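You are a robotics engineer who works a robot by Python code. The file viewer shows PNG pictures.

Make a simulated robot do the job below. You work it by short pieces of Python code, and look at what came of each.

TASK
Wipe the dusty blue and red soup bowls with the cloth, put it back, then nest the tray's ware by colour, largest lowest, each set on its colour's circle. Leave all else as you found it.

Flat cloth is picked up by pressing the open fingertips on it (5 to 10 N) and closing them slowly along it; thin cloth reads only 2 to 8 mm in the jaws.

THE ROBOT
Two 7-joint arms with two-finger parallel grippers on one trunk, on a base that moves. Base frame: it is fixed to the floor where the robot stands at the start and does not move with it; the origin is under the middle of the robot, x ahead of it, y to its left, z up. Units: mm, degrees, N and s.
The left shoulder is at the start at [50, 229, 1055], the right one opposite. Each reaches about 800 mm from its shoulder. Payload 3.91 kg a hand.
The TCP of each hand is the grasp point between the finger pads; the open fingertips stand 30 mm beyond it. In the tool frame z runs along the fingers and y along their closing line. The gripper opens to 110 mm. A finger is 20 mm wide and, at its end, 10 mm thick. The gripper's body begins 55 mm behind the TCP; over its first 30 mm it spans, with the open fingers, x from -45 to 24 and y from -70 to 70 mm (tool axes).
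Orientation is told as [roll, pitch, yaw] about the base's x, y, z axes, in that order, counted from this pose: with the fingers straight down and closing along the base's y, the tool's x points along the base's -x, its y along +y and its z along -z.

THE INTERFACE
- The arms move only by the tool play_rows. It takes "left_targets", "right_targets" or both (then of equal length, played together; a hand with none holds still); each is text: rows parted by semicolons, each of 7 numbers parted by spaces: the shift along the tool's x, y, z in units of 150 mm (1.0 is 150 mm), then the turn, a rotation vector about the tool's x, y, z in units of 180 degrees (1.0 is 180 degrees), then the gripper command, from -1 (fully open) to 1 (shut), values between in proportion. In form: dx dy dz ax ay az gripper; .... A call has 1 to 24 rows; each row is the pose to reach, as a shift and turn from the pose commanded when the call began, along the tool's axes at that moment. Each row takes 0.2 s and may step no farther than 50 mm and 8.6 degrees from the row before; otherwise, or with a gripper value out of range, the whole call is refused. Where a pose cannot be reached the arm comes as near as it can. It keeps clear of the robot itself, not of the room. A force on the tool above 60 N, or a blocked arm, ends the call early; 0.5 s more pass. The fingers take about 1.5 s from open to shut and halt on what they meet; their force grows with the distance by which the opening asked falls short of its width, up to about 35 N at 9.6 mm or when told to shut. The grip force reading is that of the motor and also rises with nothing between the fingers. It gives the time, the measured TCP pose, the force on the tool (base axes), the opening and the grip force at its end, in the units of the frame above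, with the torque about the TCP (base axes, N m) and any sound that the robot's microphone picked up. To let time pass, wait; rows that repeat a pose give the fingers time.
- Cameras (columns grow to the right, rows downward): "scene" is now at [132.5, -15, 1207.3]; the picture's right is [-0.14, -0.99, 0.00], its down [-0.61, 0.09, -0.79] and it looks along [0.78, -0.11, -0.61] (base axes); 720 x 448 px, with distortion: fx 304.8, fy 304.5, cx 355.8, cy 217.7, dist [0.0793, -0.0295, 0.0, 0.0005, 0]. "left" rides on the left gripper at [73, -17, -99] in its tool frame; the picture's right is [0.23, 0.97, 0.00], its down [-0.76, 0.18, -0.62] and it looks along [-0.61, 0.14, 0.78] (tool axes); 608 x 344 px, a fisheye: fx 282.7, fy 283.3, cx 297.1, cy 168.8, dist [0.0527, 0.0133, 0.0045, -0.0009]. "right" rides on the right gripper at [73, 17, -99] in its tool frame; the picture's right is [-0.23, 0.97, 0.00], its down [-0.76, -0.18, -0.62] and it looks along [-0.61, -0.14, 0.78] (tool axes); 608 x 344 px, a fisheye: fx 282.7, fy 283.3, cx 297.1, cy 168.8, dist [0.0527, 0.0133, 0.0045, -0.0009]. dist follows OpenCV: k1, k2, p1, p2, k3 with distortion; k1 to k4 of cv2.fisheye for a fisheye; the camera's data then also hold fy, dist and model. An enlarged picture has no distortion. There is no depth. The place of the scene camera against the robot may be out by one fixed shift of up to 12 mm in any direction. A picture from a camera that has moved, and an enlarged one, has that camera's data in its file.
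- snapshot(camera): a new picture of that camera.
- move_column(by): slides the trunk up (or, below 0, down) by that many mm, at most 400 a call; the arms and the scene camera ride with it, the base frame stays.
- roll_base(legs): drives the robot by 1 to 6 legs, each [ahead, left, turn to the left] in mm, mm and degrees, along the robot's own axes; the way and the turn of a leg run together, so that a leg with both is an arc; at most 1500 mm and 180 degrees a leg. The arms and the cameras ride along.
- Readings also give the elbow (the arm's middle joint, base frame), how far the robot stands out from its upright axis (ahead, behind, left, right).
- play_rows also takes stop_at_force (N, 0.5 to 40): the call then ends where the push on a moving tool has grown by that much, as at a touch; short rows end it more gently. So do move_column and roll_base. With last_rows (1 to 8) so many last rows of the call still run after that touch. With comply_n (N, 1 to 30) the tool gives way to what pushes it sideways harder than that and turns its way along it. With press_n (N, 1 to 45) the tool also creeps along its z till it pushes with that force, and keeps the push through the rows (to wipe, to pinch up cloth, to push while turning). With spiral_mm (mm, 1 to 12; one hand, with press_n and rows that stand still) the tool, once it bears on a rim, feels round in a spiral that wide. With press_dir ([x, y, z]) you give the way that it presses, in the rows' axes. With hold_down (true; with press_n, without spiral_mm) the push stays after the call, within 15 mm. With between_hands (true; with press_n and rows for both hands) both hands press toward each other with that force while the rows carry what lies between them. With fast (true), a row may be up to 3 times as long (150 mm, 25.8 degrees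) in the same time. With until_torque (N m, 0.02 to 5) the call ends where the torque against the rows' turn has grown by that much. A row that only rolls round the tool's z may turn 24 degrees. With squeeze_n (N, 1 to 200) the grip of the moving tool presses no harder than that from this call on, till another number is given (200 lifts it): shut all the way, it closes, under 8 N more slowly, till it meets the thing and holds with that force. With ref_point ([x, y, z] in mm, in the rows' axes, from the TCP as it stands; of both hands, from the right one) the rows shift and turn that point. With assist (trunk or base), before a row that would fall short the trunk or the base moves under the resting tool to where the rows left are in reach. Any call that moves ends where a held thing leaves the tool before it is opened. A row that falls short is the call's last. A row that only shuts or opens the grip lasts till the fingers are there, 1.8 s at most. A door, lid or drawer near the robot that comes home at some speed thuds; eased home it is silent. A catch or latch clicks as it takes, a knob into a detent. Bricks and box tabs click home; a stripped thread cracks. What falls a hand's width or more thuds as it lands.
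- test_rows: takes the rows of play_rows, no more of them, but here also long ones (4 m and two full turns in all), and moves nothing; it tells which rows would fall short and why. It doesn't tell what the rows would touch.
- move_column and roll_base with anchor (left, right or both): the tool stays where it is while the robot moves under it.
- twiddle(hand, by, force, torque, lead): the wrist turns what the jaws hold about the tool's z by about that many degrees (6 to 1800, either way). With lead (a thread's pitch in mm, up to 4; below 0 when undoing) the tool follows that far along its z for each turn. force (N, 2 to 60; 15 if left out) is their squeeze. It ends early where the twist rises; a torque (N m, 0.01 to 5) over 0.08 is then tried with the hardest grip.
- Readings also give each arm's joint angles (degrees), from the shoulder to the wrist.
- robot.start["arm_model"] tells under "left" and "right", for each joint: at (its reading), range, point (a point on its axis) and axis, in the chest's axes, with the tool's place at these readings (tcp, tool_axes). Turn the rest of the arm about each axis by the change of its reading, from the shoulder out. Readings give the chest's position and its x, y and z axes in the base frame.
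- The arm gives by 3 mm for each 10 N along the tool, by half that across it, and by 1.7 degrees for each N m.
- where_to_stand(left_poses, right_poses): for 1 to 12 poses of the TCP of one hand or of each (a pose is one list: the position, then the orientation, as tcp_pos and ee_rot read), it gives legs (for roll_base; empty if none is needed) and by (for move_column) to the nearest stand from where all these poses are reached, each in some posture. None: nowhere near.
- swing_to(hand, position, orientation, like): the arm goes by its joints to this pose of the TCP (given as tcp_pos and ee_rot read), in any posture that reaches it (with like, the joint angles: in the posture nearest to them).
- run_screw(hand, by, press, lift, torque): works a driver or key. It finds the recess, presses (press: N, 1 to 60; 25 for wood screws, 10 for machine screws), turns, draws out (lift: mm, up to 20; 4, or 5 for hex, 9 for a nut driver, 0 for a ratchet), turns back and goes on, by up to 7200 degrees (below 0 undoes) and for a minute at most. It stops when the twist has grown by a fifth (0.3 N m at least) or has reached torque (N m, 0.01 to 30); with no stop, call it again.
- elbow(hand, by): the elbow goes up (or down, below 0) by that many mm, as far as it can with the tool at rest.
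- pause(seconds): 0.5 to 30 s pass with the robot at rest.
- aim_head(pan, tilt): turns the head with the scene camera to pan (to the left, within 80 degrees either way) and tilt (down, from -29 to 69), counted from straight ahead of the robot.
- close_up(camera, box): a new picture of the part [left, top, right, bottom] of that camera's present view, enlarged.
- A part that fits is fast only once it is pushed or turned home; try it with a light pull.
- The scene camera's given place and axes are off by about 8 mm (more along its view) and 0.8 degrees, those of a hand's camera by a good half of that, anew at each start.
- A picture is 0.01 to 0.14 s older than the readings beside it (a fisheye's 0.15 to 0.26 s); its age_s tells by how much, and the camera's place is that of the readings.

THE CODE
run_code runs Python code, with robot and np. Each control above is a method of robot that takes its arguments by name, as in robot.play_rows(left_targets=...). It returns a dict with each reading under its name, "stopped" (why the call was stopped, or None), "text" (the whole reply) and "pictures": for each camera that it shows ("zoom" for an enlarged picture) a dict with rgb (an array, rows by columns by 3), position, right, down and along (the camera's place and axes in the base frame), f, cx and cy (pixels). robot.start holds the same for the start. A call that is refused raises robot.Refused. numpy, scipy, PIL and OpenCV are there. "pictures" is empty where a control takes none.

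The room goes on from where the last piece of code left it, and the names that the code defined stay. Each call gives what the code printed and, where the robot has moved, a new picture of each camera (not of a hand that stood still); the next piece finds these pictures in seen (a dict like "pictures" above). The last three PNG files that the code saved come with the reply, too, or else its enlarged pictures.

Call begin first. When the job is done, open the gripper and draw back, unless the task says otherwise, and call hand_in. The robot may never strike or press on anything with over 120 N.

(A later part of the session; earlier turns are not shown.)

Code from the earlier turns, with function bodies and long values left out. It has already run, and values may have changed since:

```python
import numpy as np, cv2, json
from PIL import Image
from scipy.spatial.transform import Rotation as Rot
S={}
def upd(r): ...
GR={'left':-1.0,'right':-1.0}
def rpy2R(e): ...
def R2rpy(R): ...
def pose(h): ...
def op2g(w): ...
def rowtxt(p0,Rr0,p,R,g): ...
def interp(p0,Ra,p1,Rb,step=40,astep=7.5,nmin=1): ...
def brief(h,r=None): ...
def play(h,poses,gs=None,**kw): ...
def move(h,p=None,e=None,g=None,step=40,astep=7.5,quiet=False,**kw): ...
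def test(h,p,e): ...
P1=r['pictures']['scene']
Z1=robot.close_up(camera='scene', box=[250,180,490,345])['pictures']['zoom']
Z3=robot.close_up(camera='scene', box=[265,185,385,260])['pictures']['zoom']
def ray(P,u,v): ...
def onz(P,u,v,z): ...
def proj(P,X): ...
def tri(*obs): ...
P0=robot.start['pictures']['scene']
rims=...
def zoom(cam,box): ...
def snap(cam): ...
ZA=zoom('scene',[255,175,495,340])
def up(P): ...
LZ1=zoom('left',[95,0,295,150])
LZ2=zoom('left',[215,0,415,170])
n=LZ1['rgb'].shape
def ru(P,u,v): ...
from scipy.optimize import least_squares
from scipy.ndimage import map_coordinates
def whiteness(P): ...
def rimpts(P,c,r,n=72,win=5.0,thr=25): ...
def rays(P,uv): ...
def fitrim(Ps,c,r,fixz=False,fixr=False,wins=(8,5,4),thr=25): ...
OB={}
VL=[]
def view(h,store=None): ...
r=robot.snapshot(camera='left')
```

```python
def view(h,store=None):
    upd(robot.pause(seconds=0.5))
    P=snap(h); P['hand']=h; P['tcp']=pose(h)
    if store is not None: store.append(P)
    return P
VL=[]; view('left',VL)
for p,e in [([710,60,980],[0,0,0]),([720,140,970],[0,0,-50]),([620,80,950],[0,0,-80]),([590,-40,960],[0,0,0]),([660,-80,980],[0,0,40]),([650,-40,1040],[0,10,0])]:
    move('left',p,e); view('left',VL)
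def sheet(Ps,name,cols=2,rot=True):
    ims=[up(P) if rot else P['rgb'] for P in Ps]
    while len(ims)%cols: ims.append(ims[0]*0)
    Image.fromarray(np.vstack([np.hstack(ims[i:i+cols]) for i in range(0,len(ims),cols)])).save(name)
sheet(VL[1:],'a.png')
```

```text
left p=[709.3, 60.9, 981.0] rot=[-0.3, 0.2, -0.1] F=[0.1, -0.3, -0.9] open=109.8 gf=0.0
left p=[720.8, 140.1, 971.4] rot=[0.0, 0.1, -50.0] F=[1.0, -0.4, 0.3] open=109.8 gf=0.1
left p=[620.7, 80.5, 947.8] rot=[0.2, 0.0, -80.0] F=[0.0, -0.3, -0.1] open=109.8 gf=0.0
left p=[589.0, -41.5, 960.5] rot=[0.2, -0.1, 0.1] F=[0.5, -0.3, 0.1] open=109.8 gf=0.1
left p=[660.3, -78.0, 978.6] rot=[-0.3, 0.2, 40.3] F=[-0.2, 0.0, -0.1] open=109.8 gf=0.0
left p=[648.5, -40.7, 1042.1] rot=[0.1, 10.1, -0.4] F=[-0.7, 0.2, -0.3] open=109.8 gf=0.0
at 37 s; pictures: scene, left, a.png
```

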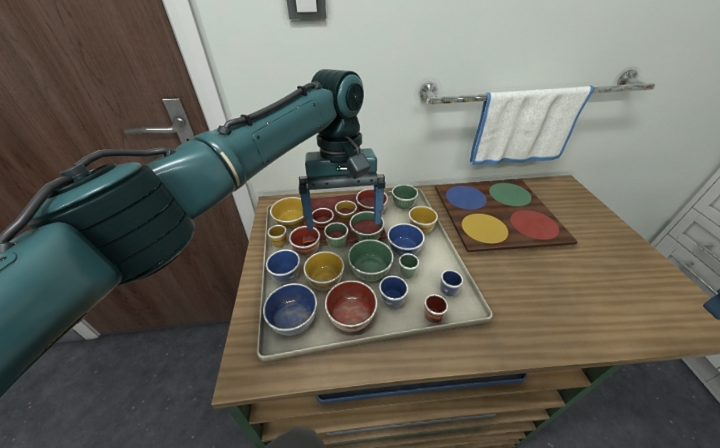

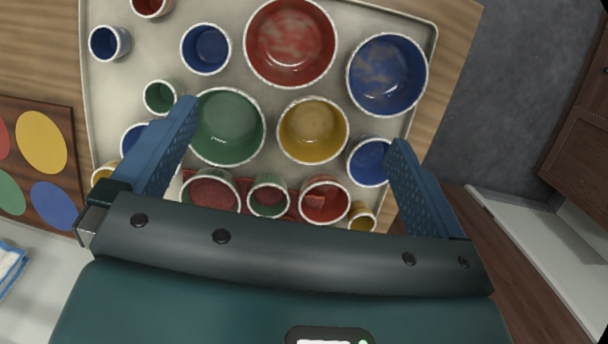

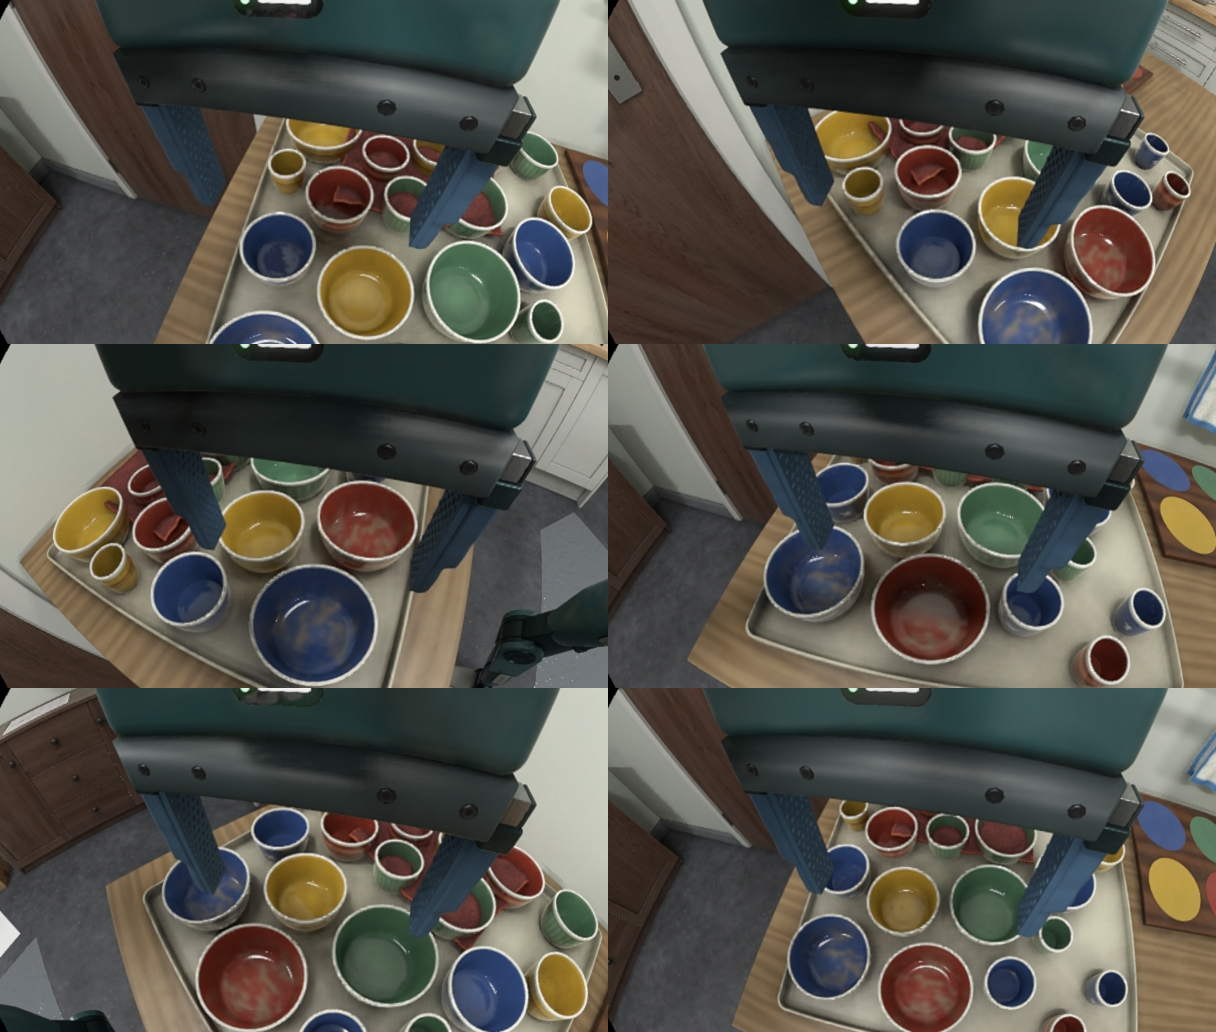

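```python
TH=np.linspace(0,2*np.pi,48,endpoint=False); CIRC=np.stack([np.cos(TH),np.sin(TH),0*TH],1)
def coarse(P,c,r,rng=14,st=1.5):
    W=whiteness(P); W=np.clip(W-cv2.GaussianBlur(W,(0,0),4),0,60); best=(-1,None)
    g=np.arange(-rng,rng+.1,st); D=np.array([[a,b,0] for a in g for b in g])
    X=(np.array(c)+D[:,None,:]+r*CIRC[None]).reshape(-1,3); uv=proj(P,X)
    w=map_coordinates(W,[uv[:,1],uv[:,0]],order=1,cval=0).reshape(len(D),-1).mean(1)
    i=w.argmax(); return np.array(c)+D[i], w[i]
def collect(P,OB,rng=14,minn=35,minw=18):
    out={}
    for k,x in OB.items():
        uv=proj(P,x[:3])[0]
        if not(0<uv[0]<P['rgb'].shape[1] and 0<uv[1]<P['rgb'].shape[0]): continue
        c,w=coarse(P,x[:3],x[3],rng)
        if w<minw: continue
        y,N,e=fitrim([P],c,x[3],fixz=True,wins=(6,5))
        if N<minn or e>0.45 or abs(y[3]-x[3])>0.08*x[3]: continue
        uv=rimpts(P,y[:3],y[3],win=5)
        O,D=rays(P,uv); X=O+D*((y[2]-O[2])/D[:,2])[:,None]; ok=abs(np.hypot(X[:,0]-y[0],X[:,1]-y[1])-y[3])<1.0
        out[k]=(uv[ok],y)
    return out
DATA=[]
for P in VL:
    o=collect(P,OB); DATA.append(('left',P,o)); print({k:tuple((v[1]-OB[k])[[0,1,3]].round(1)) for k,v in o.items()}.__repr__().replace('np.float64',''))
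for P in [Z1,ZA,P0]:
    o=collect(P,OB,minw=10); DATA.append(('scene',P,o)); print(len(o))
```

```text
{'Y1': ((0.3), (5.2), (-2.5)), 'R2': ((1.1), (16.6), (-1.7)), 'G2': ((5.2), (14.8), (-1.9)), 'R3': ((6.0), (6.9), (-1.8)), 'R4': ((2.6), (9.6), (-1.4)), 'G4': ((5.8), (11.1), (-1.4)), 'Y4': ((1.7), (12.9), (-1.4)), 'Y5': ((4.3), (3.2), (-1.0))}
{'G1': ((5.4), (15.1), (-2.5)), 'Y2': ((5.8), (9.6), (-2.2)), 'B3': ((4.0), (4.7), (-2.1)), 'R3': ((0.1), (7.8), (-1.8)), 'R4': ((-3.3), (10.7), (-1.5)), 'G4': ((0.0), (11.7), (-1.3)), 'Y5': ((-1.9), (4.1), (-0.9))}
{'B1': ((10.3), (10.6), (-2.9)), 'R1': ((10.9), (17.2), (-2.7)), 'Y1': ((-9.2), (12.2), (-3.5)), 'Y2': ((5.3), (15.5), (-2.7)), 'B3': ((3.5), (10.2), (-2.2)), 'R3': ((-1.4), (13.8), (-2.3)), 'Y5': ((-3.5), (9.6), (-1.3))}
{'B1': ((3.1), (7.6), (-3.4)), 'R1': ((3.6), (15.5), (-3.2)), 'Y1': ((-20.5), (9.4), (-4.0)), 'Y2': ((-3.1), (13.4), (-3.1)), 'B3': ((-5.0), (7.1), (-2.7)), 'R3': ((-11.0), (11.6), (-3.0)), 'Y5': ((-13.4), (6.5), (-1.6))}
{'B1': ((1.6), (-3.3), (-3.7)), 'R1': ((3.4), (5.8), (-3.3)), 'G1': ((-4.1), (10.4), (-3.4)), 'Y2': ((-3.9), (2.5), (-2.9)), 'B3': ((-6.5), (-4.2), (-2.7)), 'B4': ((2.4), (12.0), (-1.8)), 'R5': ((5.9), (16.3), (-1.1))}
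{'B1': ((9.3), (-4.6), (-3.5)), 'G1': ((3.2), (8.5), (-3.1)), 'B2': ((0.5), (14.8), (-2.5)), 'R2': ((-7.7), (12.1), (-1.9)), 'G2': ((-3.0), (9.9), (-2.3)), 'Y2': ((3.7), (1.0), (-2.7)), 'B3': ((2.0), (-5.5), (-2.4)), 'R3': ((-2.5), (-1.1), (-2.1)), 'G3': ((-8.1), (17.5), (-2.0)), 'Y3': ((-2.6), (18.7), (-1.7)), 'G4': ((-2.7), (4.1), (-1.8))}
{'B1': ((7.6), (-0.0), (-2.4)), 'R1': ((8.7), (6.0), (-1.9)), 'G1': ((4.2), (9.6), (-2.1)), 'G2': ((-0.1), (10.8), (-1.5)), 'Y2': ((4.0), (4.3), (-1.7)), 'B3': ((2.1), (0.2), (-1.5)), 'R3': ((-0.9), (3.2), (-1.5)), 'B4': ((8.6), (10.4), (-1.1)), 'G4': ((-0.8), (7.0), (-1.4)), 'B5': ((9.1), (15.9), (-0.7)), 'G5': ((6.1), (12.8), (-0.7)), 'Y5': ((-2.9), (-0.1), (-0.8))}
20
20
9
at 37 s; pictures: none, as the robot has not moved
```

```python
CAL={'left':np.zeros(6),'right':np.zeros(6),'scene':np.zeros(6)}
def cor(P,cam,cal=None):
    c=CAL[cam] if cal is None else cal
    Q=dict(P); A=np.stack([P['right'],P['down'],P['along']],1)
    U,_,Vt=np.linalg.svd(A);A=U@Vt
    B=A@Rot.from_rotvec(np.radians(c[3:])).as_matrix()
    Q['position']=np.array(P['position'])+A@c[:3]; Q['right'],Q['down'],Q['along']=B[:,0],B[:,1],B[:,2]
    return Q
def camdirs(P,uv):
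    Q=dict(P);Q['right'],Q['down'],Q['along']=np.eye(3)
    return rays(Q,uv)[1]
def bundle(DATA,OB,cams,jit=True):
    keys=list(OB); obs=[]
    for i,(cam,P,o) in enumerate(DATA):
        for k,(uv,y) in o.items(): obs.append((i,keys.index(k),camdirs(P,uv[::3])))
    nk=len(keys)
    def unpack(q):
        xy=q[:2*nk].reshape(nk,2); z=q[2*nk:2*nk+5]; r=q[2*nk+5:2*nk+10]; j=2*nk+10
        cal={c:q[j+6*i:j+6*i+6] for i,c in enumerate(cams)}; j+=6*len(cams)
        return xy,z,r,cal,q[j:].reshape(-1,6)
    def res(q):
        xy,z,r,cal,J=unpack(q); out=[]; Cs=[]
        for i,(cam,P,o) in enumerate(DATA):
            Q=cor(P,cam,cal.get(cam,CAL[cam])+J[i]); Cs.append((Q['position'],np.stack([Q['right'],Q['down'],Q['along']],0)))
        for i,k,d in obs:
            O,B=Cs[i]; D=d@B; s=int(keys[k][1])-1
            X=O+D*((z[s]-O[2])/D[:,2])[:,None]; out.append((np.hypot(X[:,0]-xy[k,0],X[:,1]-xy[k,1])-r[s])/0.6)
        for c in cams: out.append(cal[c]/(np.array([8,8,8,.8,.8,.8]) if c=='scene' else np.array([4,4,4,.5,.5,.5])))
        out.append((J/np.array([.7,.7,.7,.1,.1,.1])).ravel())
        return np.concatenate(out)
    q0=np.concatenate([np.array([OB[k][:2] for k in keys]).ravel(),[OB['B%d'%i][2] for i in range(1,6)],[OB['B%d'%i][3] for i in range(1,6)]]+[CAL[c] for c in cams]+[np.zeros(6*len(DATA))])
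    s=least_squares(res,q0,loss='soft_l1'); xy,z,r,cal,J=unpack(s.x)
    print('median res',np.median(abs(s.fun))*0.6,'z',z,'r',r); print(cal); print(J)
    return {k:np.array([*xy[i],z[int(k[1])-1],r[int(k[1])-1]]) for i,k in enumerate(keys)},cal
OB,cal=bundle(DATA,OB,['left','scene']); CAL.update(cal)
for k in OB: print(k,OB[k])
```

```text
median res 0.15025887291152176 z [819.1  818.96 818.77 818.77 818.73] r [54.22 46.39 38.45 30.4  22.75]
{'left': array([ -0.79,   1.89, -10.28,  -0.08,   0.52,   0.21]), 'scene': array([-3.  ,  1.07,  7.41, -0.  , -0.49, -0.08])}
[[ 0.15 -0.7  -0.06  0.09 -0.01  0.04]
 [-0.09 -0.02  0.77  0.04 -0.    0.01]
 [-0.53  0.05 -0.64  0.   -0.03 -0.11]
 [ 0.37 -0.03  0.17 -0.04  0.02 -0.03]
 [ 0.16  1.03 -0.1  -0.09  0.01  0.01]
 [ 0.05  0.7  -0.89 -0.08  0.05 -0.  ]
 [-0.19 -0.8   0.48  0.05 -0.03  0.09]
 [ 0.11 -0.23  0.14 -0.02 -0.05  0.  ]
 [ 0.29  0.17 -0.26  0.   -0.03  0.  ]
 [-0.49  0.06  0.15  0.01  0.08 -0.01]]
B1 [619.76  82.46 819.1   54.22]
R1 [610.28 -45.79 819.1   54.22]
G1 [ 732.11 -108.44  819.1    54.22]
Y1 [940.52  94.16 819.1   54.22]
B2 [ 788.39 -211.41  818.96   46.39]
R2 [ 959.98 -150.65  818.96   46.39]
G2 [ 852.41 -118.66  818.96   46.39]
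Y2 [714.67   6.92 818.96  46.39]
B3 [742.44 104.1  818.77  38.45]
R3 [822.24  52.51 818.77  38.45]
G3 [ 974.78 -256.43  818.77   38.45]
Y3 [ 862.64 -280.27  818.77   38.45]
B4 [ 635.02 -144.26  818.77   30.4 ]
R4 [900.     2.13 818.77  30.4 ]
G4 [832.95 -31.66 818.77  30.4 ]
Y4 [925.86 -67.56 818.77  30.4 ]
B5 [ 642.67 -281.04  818.73   22.75]
R5 [ 582.88 -223.97  818.73   22.75]
G5 [ 704.04 -197.89  818.73   22.75]
Y5 [852.25 125.17 818.73  22.75]
at 37 s; pictures: none, as the robot has not moved
```

```python
move('left',[790,190,930],[0,0,-70]); PV=view('left')
A=zoom('left',[150,0,400,200]); 
F1=zoom('left',[160,80,220,140]);F2=zoom('left',[370,125,430,185])
def overlay(P,pts,col=(255,0,255),img=None):
    im=P['rgb'].copy() if img is None else img
    for u,v in proj(P,pts):
        if abs(u)<5000 and abs(v)<5000: cv2.circle(im,(int(round(u)),int(round(v))),2,col,-1)
    return im
p,R=PV['tcp']
tips=np.array([[x,y,z] for x in(-10,10) for y in (-54.9,54.9,-64.9,64.9) for z in (30,)])
W=p+tips@R.T
ims=[]
for F in (F1,F2):
    im=overlay(F,W); im=overlay(cor(F,'left'),W,(0,255,0),im); ims.append(im)
Image.fromarray(np.hstack(ims)).save('a.png'); Image.fromarray(up(A)).save('b.png')
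```

```text
left p=[737.2, 104.4, 970.3] rot=[-1.5, 3.6, -44.6] F=[0.1, -0.9, -0.1] open=109.8 gf=0.1
at 40 s; pictures: scene, left, a.png, b.png
```

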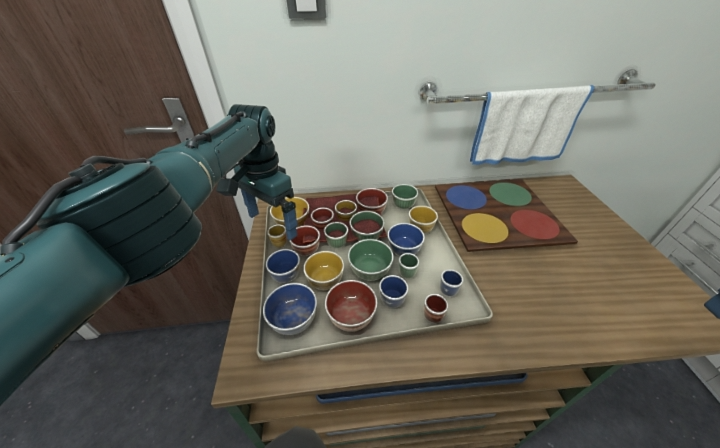

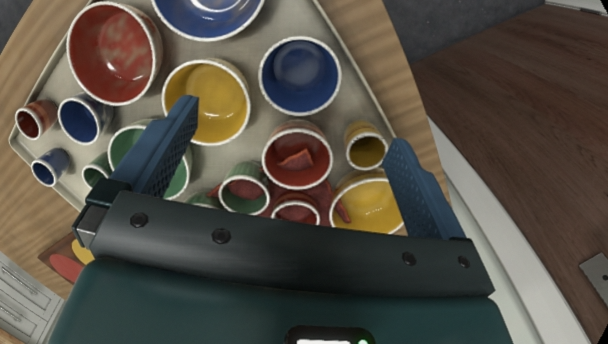

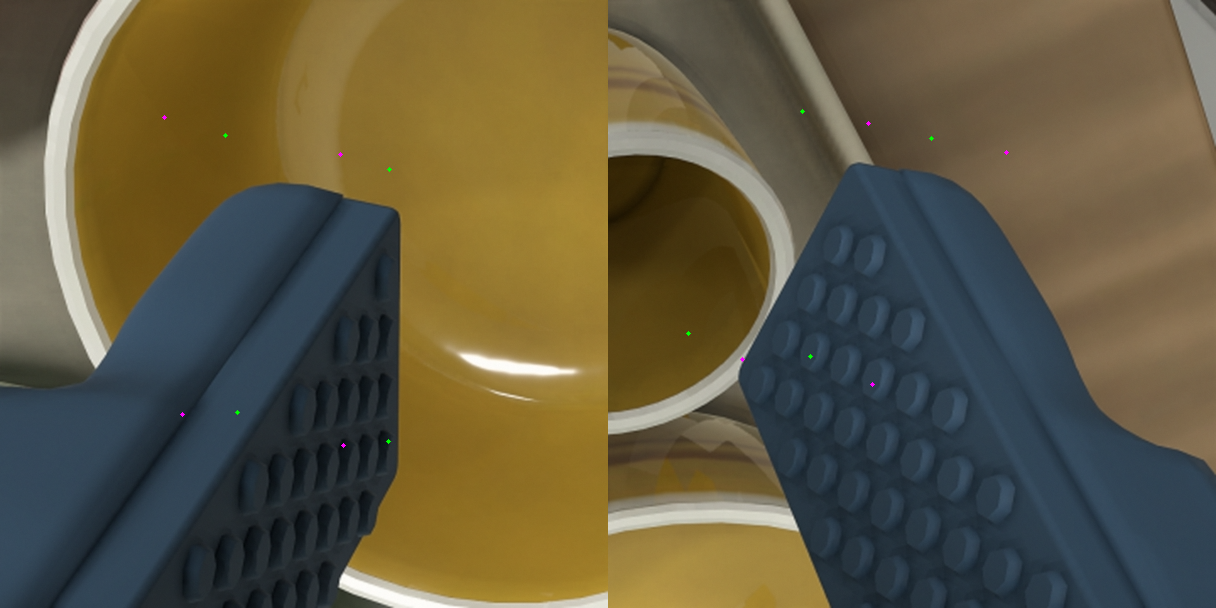

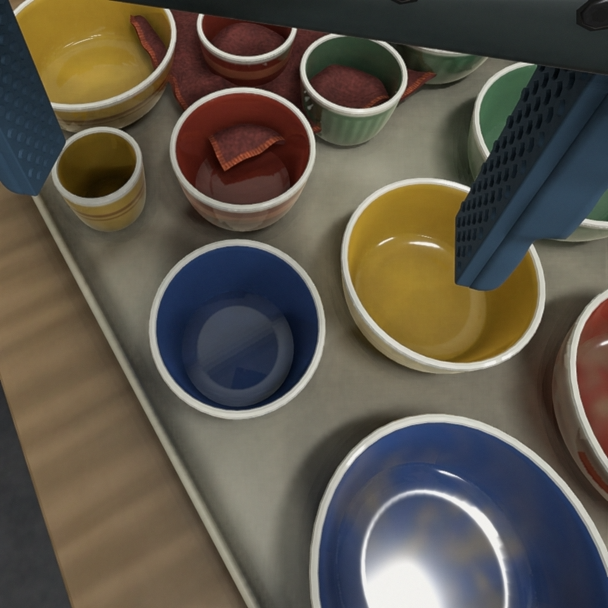

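```python
def ruc(P,u,v,cam='left'): return (cor(P,cam),P['rgb'].shape[1]-1-u,P['rgb'].shape[0]-1-v)
def sc(P,u,v): return (cor(P,'scene'),u,v)
print('corner in R3',tri(ruc(LZ2,310,388),sc(Z3,215,342),sc(ZA,164,188),ruc(A,224,170)))
print('front right',tri(ruc(LZ1,527,490),sc(Z3,675,308),sc(ZA,395,170)))
print('back left',tri(ruc(LZ2,411,108),sc(Z3,231,117),sc(ZA,174,64)))
print('hem at G2',tri(ruc(LZ1,313,436),sc(Z3,521,320),ruc(A,436,75)))
print('hem in Y1',tri(ruc(LZ2,389,154),sc(Z3,222,164),ruc(A,131,17)))
print('hem in R3 wall',tri(ruc(LZ2,330,336),sc(Z3,217,305),ruc(A,208,132)))
print('table FL',tri(sc(P0,185,320),sc(P1,219,377)))
print('towel TL',tri(sc(P0,483,32),sc(P1,466,110)))
print('towel BL',tri(sc(P0,467,113),sc(P1,454,171)))
def move(h,p=None,e=None,g=None,step=40,astep=7.5,quiet=False,**kw):
    p0,Ra=pose(h)
    p1=p0 if p is None else np.array(p,float)
    Rb=Ra if e is None else (rpy2R(e) if np.ndim(e)==1 else e)
    ps=interp(p0,Ra,p1,Rb,step,astep)
    if g is not None: GR[h]=g
    while ps:
        r=play(h,ps[:24],**kw); ps=ps[24:]
        if r['stopped']: break
    pn,Rn=pose(h); r['err']=np.linalg.norm(pn-p1); r['aerr']=np.degrees(Rot.from_matrix(Rn.T@Rb).magnitude())
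    bad=(r['err']>5 or r['aerr']>2)
    if not quiet or r['stopped'] or bad: brief(h,r)
    if bad and not r['stopped']: print('  !! SHORT by %.1f mm %.1f deg'%(r['err'],r['aerr']), [l for l in r['text'].split('\n') if ':' not in l[:32]])
    return r
print(S['left_joint angles'])
```

```text
corner in R3 (array([836.5,  60. , 780.2]), [2.9, 0.5, 2.2, 1.2])
front right (array([ 826.6, -173.5,  783.7]), [3.1, 1.0, 2.2])
back left (array([1016.3,   49.1,  794.7]), [4.1, 2.7, 2.3])
hem at G2 (array([822.1, -93.7, 790.4]), [2.9, 1.6, 1.6])
hem in Y1 (array([974.1,  55.3, 792.2]), [3.7, 2.2, 1.6])
hem in R3 wall (array([859.8,  57.5, 786.9]), [1.3, 2.0, 1.8])
table FL (array([476.9, 223.1, 757.9]), [1.5, 1.5])
towel TL (array([1023.3, -468. , 1082.8]), [1.2, 1.2])
towel BL (array([1019.1, -472.8,  877.7]), [0.5, 0.5])
[80.8, -10.8, -71.1, 3.1, 68.4, -86.0, -30.7]
at 40 s; pictures: none, as the robot has not moved
```

```python
move('left',[560,300,1080],[0,0,0])
def base(): return np.array(S['robot x, y, heading'],float)
def goto(x,y,hd=None,**kw):
    b=base(); c,s=np.cos(np.radians(b[2])),np.sin(np.radians(b[2])); d=np.array([x,y])-b[:2]
    legs=[]
    if np.linalg.norm(d)>2: legs.append([float(c*d[0]+s*d[1]),float(-s*d[0]+c*d[1]),0.])
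    if hd is not None and abs(hd-b[2])>0.5: legs.append([0.,0.,float(hd-b[2])])
    if not legs: return None
    r=upd(robot.roll_base(legs=legs,**kw)); print('base',S['robot x, y, heading'],r['stopped']); return r
goto(110,0,-45)
goto(150,0)
r=upd(robot.move_column(by=-100)); r=upd(robot.aim_head(pan=35,tilt=42)); print(r['text'])
```

```text
left p=[556.4, 301.5, 1077.9] rot=[0.1, -0.4, 0.0] F=[0.3, 0.0, -1.0] open=109.8 gf=0.0
base [107.9, 0.9, -45.2] None
base [152.2, -0.7, -45.0] None
time_s: 49.7
left_tcp_pos: [680.7, -105.3, 978.6]
left_ee_rot: [0.1, -0.2, -45.2]
left_force: [0.2, 0.3, 0.5]
left_torque: [-0.07, 0.02, -0.02]
left_opening: 109.8
left_grasp_force: 0.1
left_joint angles: [68.9, 58.5, -60.3, 104.9, 82.0, -103.6, 42.5]
left_elbow: [651.5, 185.1, 1101.0]
right_tcp_pos: [-14.0, -564.0, 981.5]
right_ee_rot: [0.1, 0.0, -45.6]
right_force: [1.3, 0.2, -0.7]
right_torque: [-0.02, -0.05, 0.01]
right_opening: 110.0
right_grasp_force: 0.0
right_joint angles: [95.6, 106.1, -91.2, 113.1, -89.7, 94.5, -172.5]
right_elbow: [-235.5, -365.7, 1144.6]
trunk travel left (down, up): [-373.0, 130.0]
robot x, y, heading: [152.4, -0.7, -45.0]
stands out: [495.0, 295.0, 555.0, 585.0]
chest position: [151.5, -0.5, 1153.9]
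chest axes: [[0.7057, -0.7086, 0.0], [0.7086, 0.7057, 0.0], [0.0, 0.0, 1.0]]
head pan, tilt: [35.0, 42.0]
at 50 s; pictures: scene, right, left
```

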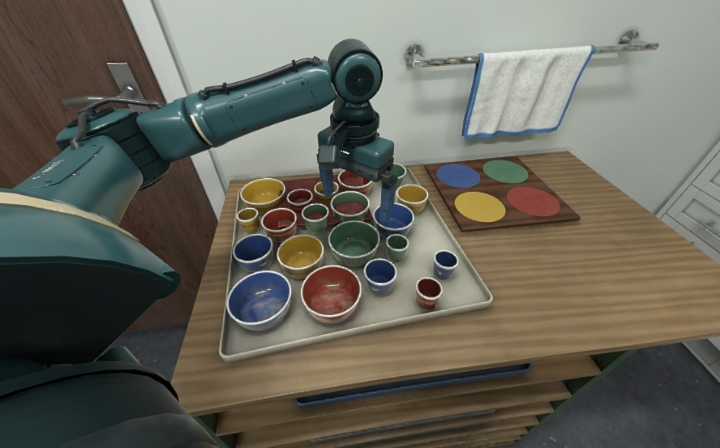

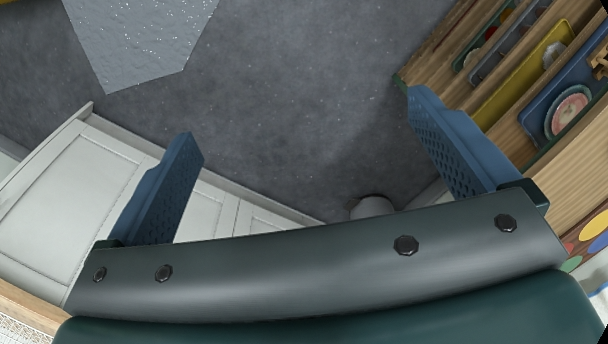

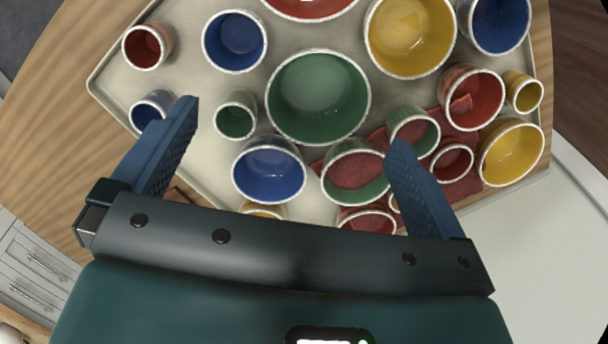

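```python
view('left',VL)
Q=zoom('right',[420,0,608,190]); Image.fromarray(up(Q)).save('a.png')
def grip(h,g,n=2,**kw):
    GR[h]=g; r=play(h,[pose(h)]*n,**kw); return r
grip('left',1.0)
brief('left')
def touch(h,zmin,F=3,**kw):
    p,R=pose(h); q=p.copy(); q[2]=zmin
    r=play(h,interp(p,R,q,R,step=4)[:24],stop_at_force=F,**kw); brief(h,r); return r
move('left',[520,-150,900],[0,0,-45])
move('left',[490,-130,860],[0,0,-45]); 
```

```text
left p=[680.7, -105.3, 978.7] rot=[0.1, -0.2, -45.2] F=[0.9, 0.8, 0.4] open=0.0 gf=20.4
left p=[520.2, -149.8, 900.2] rot=[0.2, -0.3, -45.2] F=[0.0, -0.2, -0.1] open=0.0 gf=20.7
left p=[487.3, -130.1, 858.1] rot=[-0.1, 0.1, -44.6] F=[-0.1, -0.3, -0.1] open=0.0 gf=20.5
at 54 s; pictures: scene, left, a.png
```

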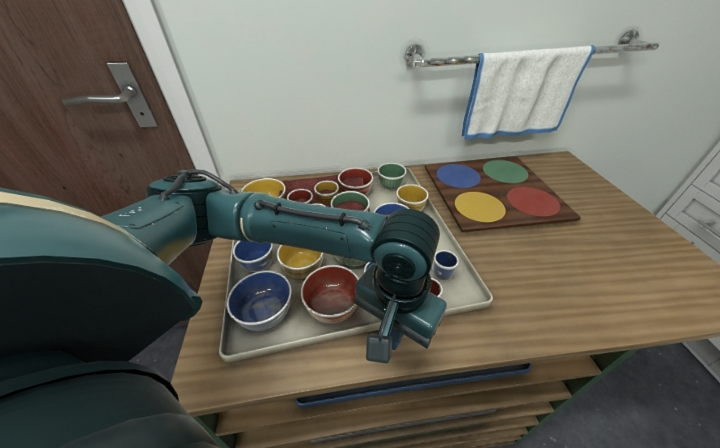

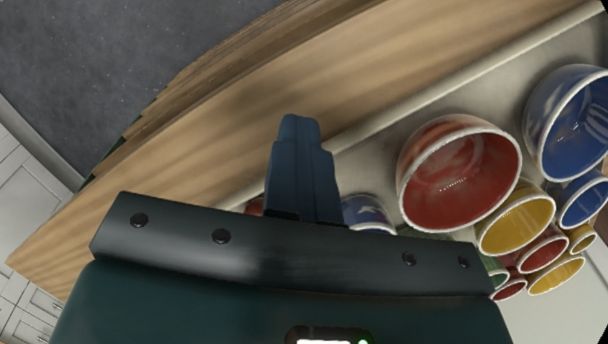

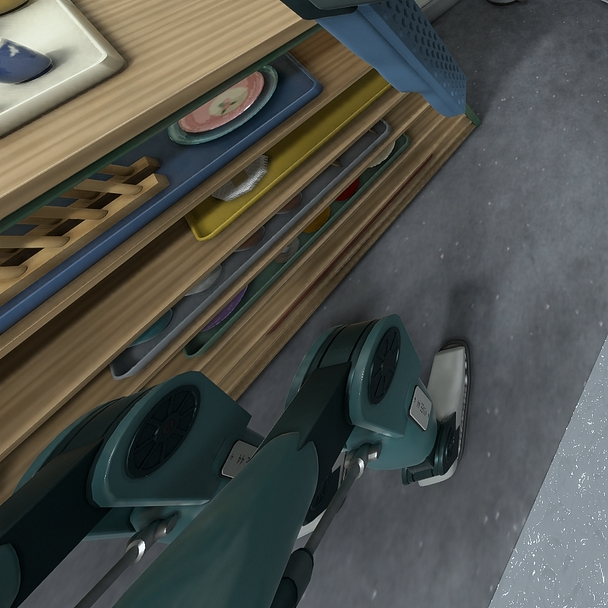

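```python
view('left',VL)
move('left',[492,-130,812],[0,0,-45]); view('left',VL)
r=touch('left',775,F=3)
r=upd(robot.pause(seconds=1)); brief('left')
move('left',[492,-130,900],[0,0,-45])
```

```text
left p=[492.8, -128.1, 810.6] rot=[-0.1, 0.2, -45.2] F=[0.9, 0.3, -0.8] open=0.0 gf=20.5
left p=[494.1, -131.6, 790.0] rot=[-0.1, 0.2, -45.2] F=[0.8, -0.1, 0.0] open=0.0 gf=20.0 STOPPED: stopped in row 8 (left hand): the force on the tool changed by as much as was asked; the commanded pose now lies on the row's line, as far along as the tool got
left p=[494.1, -131.6, 790.0] rot=[-0.1, 0.2, -45.2] F=[-0.2, 0.1, -0.6] open=0.0 gf=20.6
left p=[492.9, -128.6, 900.1] rot=[0.1, -0.3, -45.3] F=[-0.1, 0.7, 0.3] open=0.0 gf=20.0
at 60 s; pictures: scene, left
```

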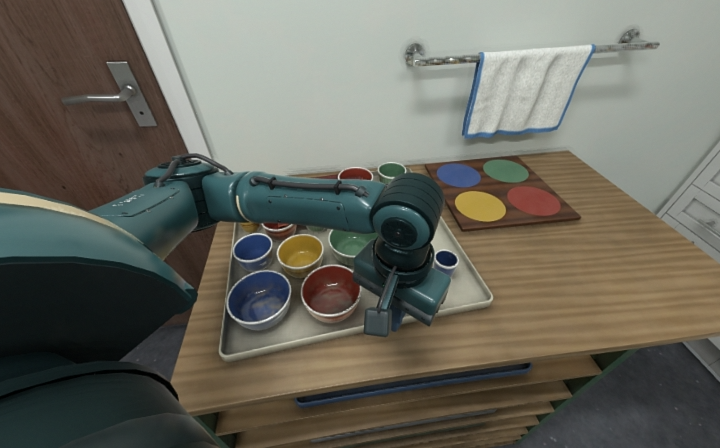

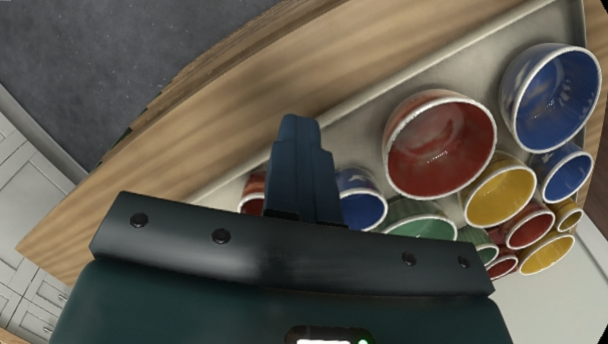

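```python
move('left',[720,-290,900],[0,0,-45]); view('left',VL)
move('left',[720,-290,812],[0,0,-45])
r=touch('left',780,F=3)
move('left',[720,-290,890],[0,0,-45])
move('left',[642.7,-281,880],[0,0,-45],g=op2g(36)); grip('left',op2g(36)); view('left',VL)
move('left',[642.7,-281,862],[0,0,-45])
r=touch('left',840,F=2.5); view('left')
```

```text
left p=[720.3, -287.0, 897.1] rot=[-0.1, 0.6, -44.7] F=[0.0, 0.2, -0.6] open=0.0 gf=20.2
left p=[720.6, -290.9, 811.3] rot=[0.1, -0.2, -45.0] F=[0.4, 0.6, -0.2] open=0.0 gf=20.9
left p=[720.9, -292.0, 794.4] rot=[0.1, -0.2, -45.0] F=[-0.1, -0.3, 0.4] open=0.0 gf=20.5 STOPPED: stopped in row 7 (left hand): the force on the tool changed by as much as was asked; the commanded pose now lies on the row's line, as far along as the tool got
left p=[721.6, -288.3, 889.9] rot=[0.1, -0.2, -45.0] F=[0.3, 0.1, 0.0] open=0.0 gf=20.5
left p=[641.4, -282.2, 881.7] rot=[-0.2, 0.1, -45.0] F=[-0.3, -0.4, -0.5] open=36.4 gf=0.0
left p=[643.3, -282.2, 861.8] rot=[0.1, -0.1, -45.0] F=[-0.9, 0.0, -0.1] open=36.4 gf=0.1
left p=[642.8, -281.3, 845.7] rot=[0.1, -0.1, -45.0] F=[0.7, -0.5, 0.4] open=36.4 gf=0.3 STOPPED: stopped in row 6 (left hand): the force on the tool changed by as much as was asked; the commanded pose now lies on the row's line, as far along as the tool got
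at 71 s; pictures: scene, left
```

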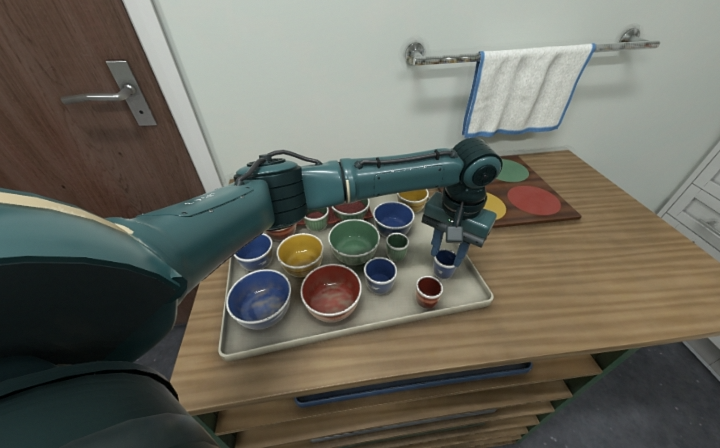

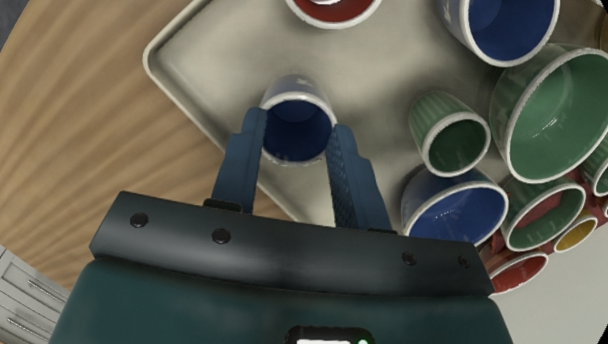

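```python
PT=view('left',VL); ZT=zoom('left',[235,65,365,195]); 
move('left',[642.7,-281,900],[0,0,-45])
for P in VL[7:]:
    Q=cor(P,'left'); o=collect(Q,OB,rng=6); DATA.append(('left',P,o)); print({k:tuple(float(x) for x in (v[1]-OB[k])[[0,1,3]].round(1)) for k,v in o.items()})
OB,cal=bundle(DATA,OB,['left','scene']); CAL.update(cal)
for k in OB: print(k,OB[k])
p,R=PT['tcp']
tips=np.array([[x,y,30] for x in(-10,10) for y in (-18.2,18.2,-28.2,28.2)])
im=overlay(cor(ZT,'left'),p+tips@R.T,(0,255,0)); im=overlay(cor(ZT,'left'),OB['B5'][:3]+OB['B5'][3]*CIRC,(255,0,0),im)
Image.fromarray(im).save('a.png')
```

```text
left p=[639.8, -279.3, 900.6] rot=[0.1, -0.2, -45.0] F=[0.1, -0.2, 0.7] open=36.4 gf=0.0
{'G1': (1.9, -0.2, 0.0), 'Y1': (3.0, 0.4, 0.4), 'B2': (1.8, -0.5, 0.1), 'G2': (1.7, -0.4, -0.3), 'Y2': (2.0, 0.1, 0.2), 'B3': (2.5, 0.6, -0.0), 'R3': (2.5, 0.4, 0.1), 'B4': (1.5, -0.2, 0.2), 'R4': (2.6, 0.2, 0.0), 'G4': (2.3, -0.1, 0.0), 'B5': (1.2, -0.3, 0.1), 'R5': (1.1, -0.4, 0.1), 'G5': (1.6, -0.5, 0.1), 'Y5': (2.9, 0.8, 0.2)}
{'B1': (-1.0, -1.5, -0.0), 'R1': (-1.5, -1.7, -0.0), 'Y2': (-1.3, -1.5, 0.1), 'B3': (-1.0, -0.4, 0.2), 'R3': (-1.2, -1.5, -0.1), 'Y5': (-0.9, -0.8, -0.1)}
{'R1': (-1.6, -2.0, 0.1), 'Y2': (-1.7, -1.6, -0.1), 'R3': (-2.1, -1.8, -0.3)}
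{'B2': (1.9, -1.3, 0.1), 'R2': (3.0, -0.9, 0.4), 'G2': (2.3, -0.7, -0.1), 'Y3': (2.2, -1.6, 0.6), 'G4': (2.4, 0.2, 0.2), 'Y4': (3.0, 0.0, 0.3), 'G5': (1.5, -0.7, -0.2)}
{'G1': (1.6, -1.4, 0.0), 'B2': (2.2, -1.5, -0.1), 'G2': (1.8, -1.1, -0.3), 'G4': (1.8, -0.2, 0.3), 'Y4': (2.2, -0.5, 0.2), 'B5': (1.6, -1.7, -0.1), 'G5': (1.8, -1.3, 0.0)}
{'G1': (0.7, -2.8, -0.3), 'B2': (0.5, -2.4, -0.6), 'G2': (0.2, -2.7, -0.6), 'B4': (1.1, -2.2, -0.1), 'Y4': (0.5, -2.7, 0.0), 'G5': (0.9, -2.1, -0.0)}
median res 0.16245945406369522 z [817.99 817.89 817.74 817.98 817.83] r [54.44 46.52 38.59 30.51 22.84]
{'left': array([ -1.29,   1.15, -10.56,  -0.1 ,   0.59,   0.07]), 'scene': array([-0.81,  1.51,  5.3 ,  0.  , -0.62, -0.19])}
[[ 0.37 -0.39 -0.05  0.09  0.05  0.09]
 [ 0.15  0.13  0.72  0.05  0.02  0.01]
 [-0.28  0.02 -0.77  0.01 -0.01 -0.09]
 [ 0.09  0.25  0.31 -0.03  0.04 -0.02]
 [-0.11  1.02 -0.37 -0.06  0.01  0.02]
 [-0.15  0.67 -1.22 -0.05  0.08 -0.  ]
 [-0.31 -0.54  0.16  0.07 -0.04  0.09]
 [ 0.24 -0.35 -0.05 -0.01 -0.05  0.01]
 [ 0.12  0.   -0.17  0.01 -0.03 -0.  ]
 [-0.4   0.36  0.28  0.    0.08 -0.01]
 [-0.67 -1.09  0.01 -0.08 -0.02 -0.09]
 [ 1.2   0.29  0.54 -0.08 -0.09  0.  ]
 [ 0.35  0.38  0.35 -0.01 -0.    0.01]
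 [-0.08  0.16  0.53  0.09 -0.02 -0.09]
 [-0.21 -0.7  -0.22  0.03 -0.06  0.09]
 [ 0.04 -0.35 -0.78 -0.    0.04 -0.01]]
B1 [619.16  82.21 817.99  54.44]
R1 [609.98 -46.64 817.99  54.44]
G1 [ 732.5  -109.17  817.99   54.44]
Y1 [941.21  94.84 817.99  54.44]
B2 [ 789.41 -212.48  817.89   46.52]
R2 [ 961.4  -150.9   817.89   46.52]
G2 [ 853.27 -119.06  817.89   46.52]
Y2 [714.65   6.61 817.89  46.52]
B3 [742.21 104.29 817.74  38.59]
R3 [822.47  52.68 817.74  38.59]
G3 [ 976.58 -257.03  817.74   38.59]
Y3 [ 864.07 -281.26  817.74   38.59]
B4 [ 634.94 -145.31  817.98   30.51]
R4 [900.45   2.37 817.98  30.51]
G4 [833.26 -31.76 817.98  30.51]
Y4 [926.61 -67.51 817.98  30.51]
B5 [ 643.01 -282.62  817.83   22.84]
R5 [ 582.86 -225.53  817.83   22.84]
G5 [ 704.43 -198.98  817.83   22.84]
Y5 [852.27 125.71 817.83  22.84]
at 73 s; pictures: scene, left, a.png
```

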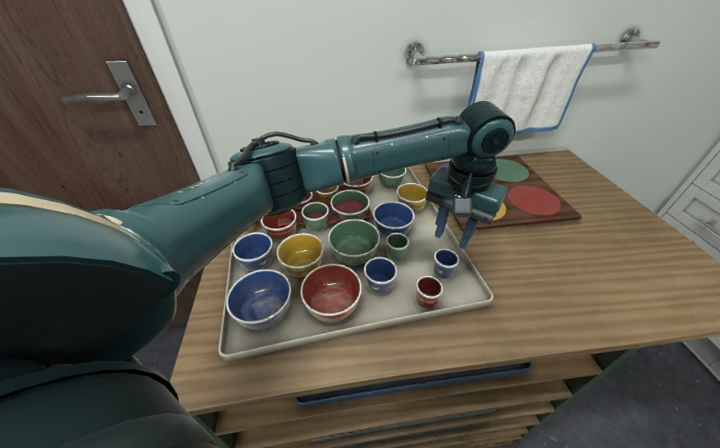

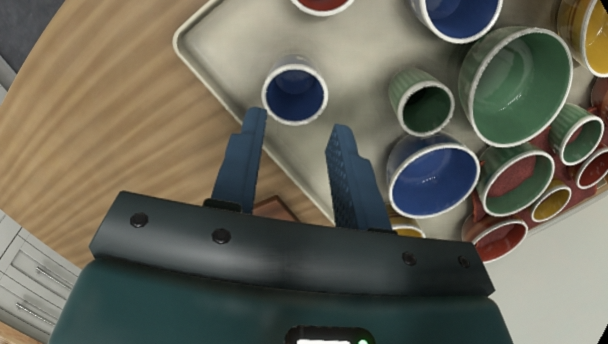

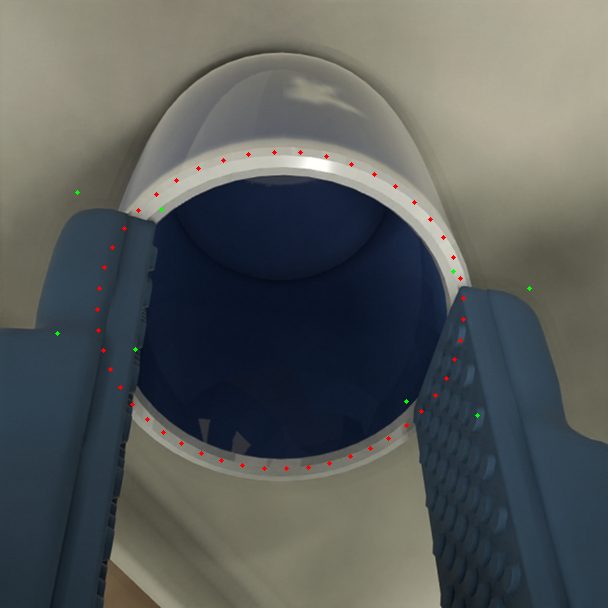

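```python
move('left',[800,-130,930],[0,0,-20],g=1.0)
move('left',[855,-119,900],[0,0,-20]); PA=view('left',VL)
SA=zoom('scene',[265,150,415,250])
HA=zoom('left',[180,0,480,200])
move('left',[855,-119,835],[0,0,-20])
r=touch('left',803,F=2.5); PB=view('left')
HB=zoom('left',[180,0,480,200]); SB=zoom('scene',[265,150,415,250])
Image.fromarray(np.hstack([up(HA),up(HB)])).save('a.png')
Image.fromarray(np.vstack([SA['rgb'],SB['rgb']])).save('b.png')
```

```text
left p=[803.5, -132.4, 928.3] rot=[-0.3, 0.4, -20.2] F=[0.1, -0.5, 0.1] open=0.1 gf=27.6
left p=[853.1, -115.0, 901.2] rot=[0.5, -0.1, -19.9] F=[-0.4, 0.7, 0.6] open=0.1 gf=27.9
left p=[853.9, -122.5, 832.3] rot=[0.1, 0.1, -20.0] F=[0.7, 0.1, -0.5] open=0.1 gf=27.6
left p=[855.2, -123.6, 810.4] rot=[0.2, 0.1, -20.1] F=[0.6, 0.4, 0.9] open=0.1 gf=27.2 STOPPED: stopped in row 8 (left hand): the force on the tool changed by as much as was asked; the commanded pose now lies on the row's line, as far along as the tool got
at 79 s; pictures: scene, left, a.png, b.png
```

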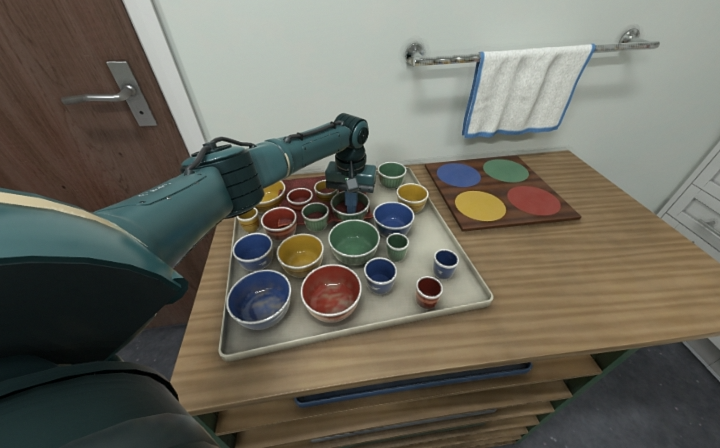

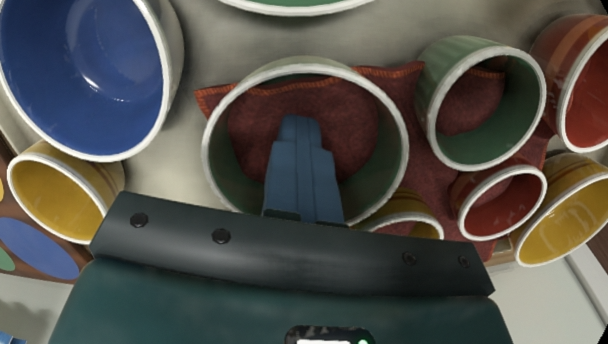

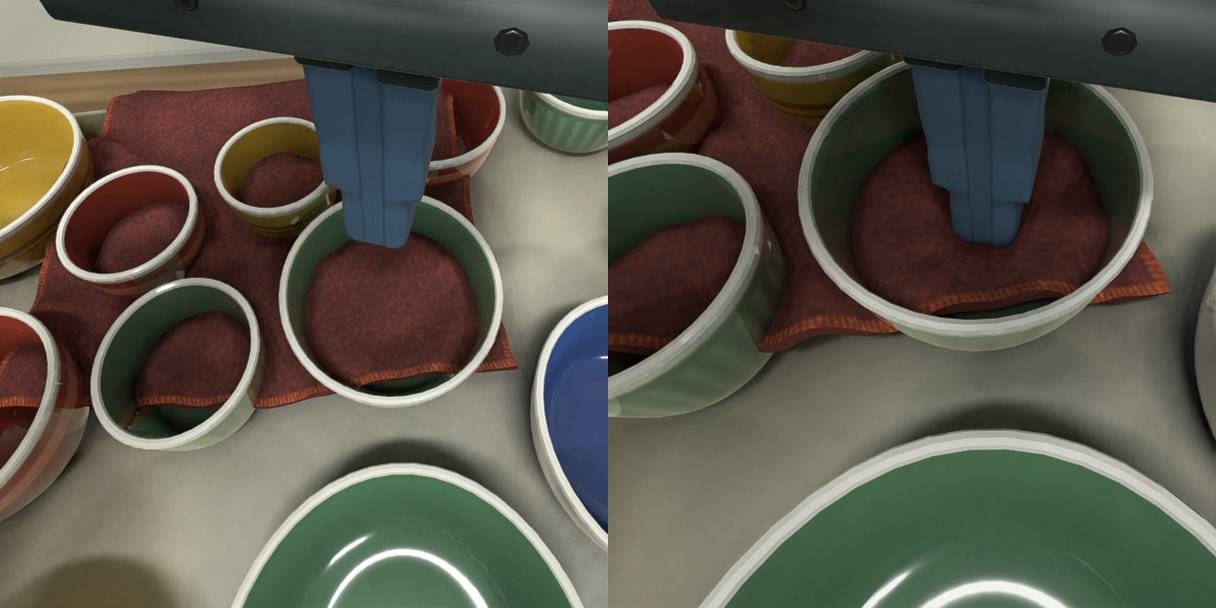

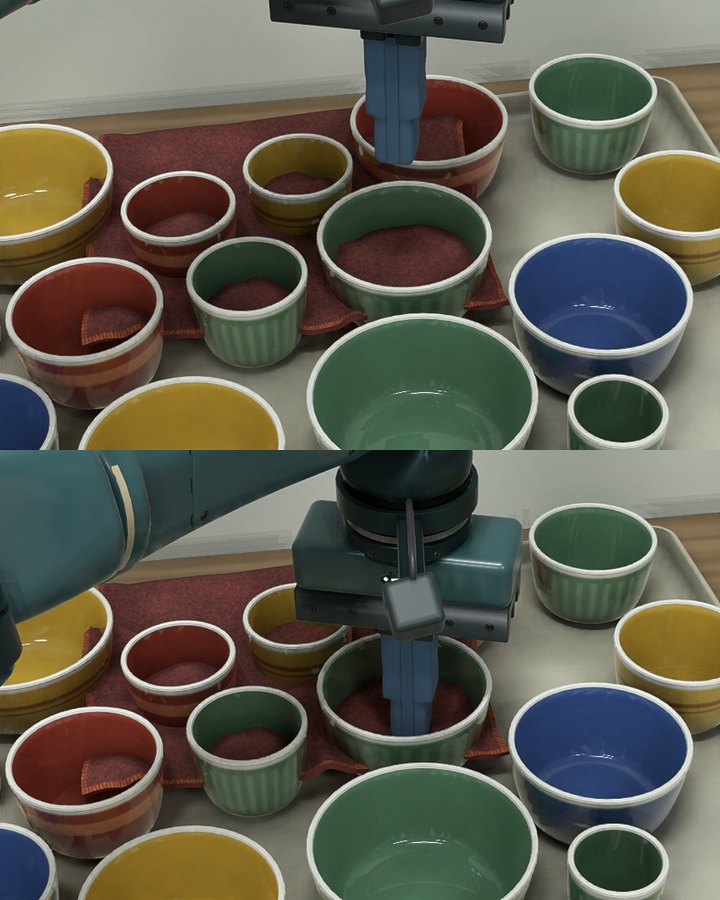

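```python
move('left',[855,-119,900],[0,0,-20]); PA2=view('left')
SA2=zoom('scene',[265,150,415,250])
HA2=zoom('left',[180,0,480,200])
Image.fromarray(np.hstack([up(HA),up(HA2)])).save('a.png')
Image.fromarray(np.vstack([SA['rgb'],SA2['rgb']])).save('b.png')
```

```text
left p=[854.3, -115.5, 900.4] rot=[-0.4, -0.1, -20.0] F=[-0.8, 0.2, -0.4] open=0.1 gf=27.8
at 81 s; pictures: scene, left, a.png, b.png
```

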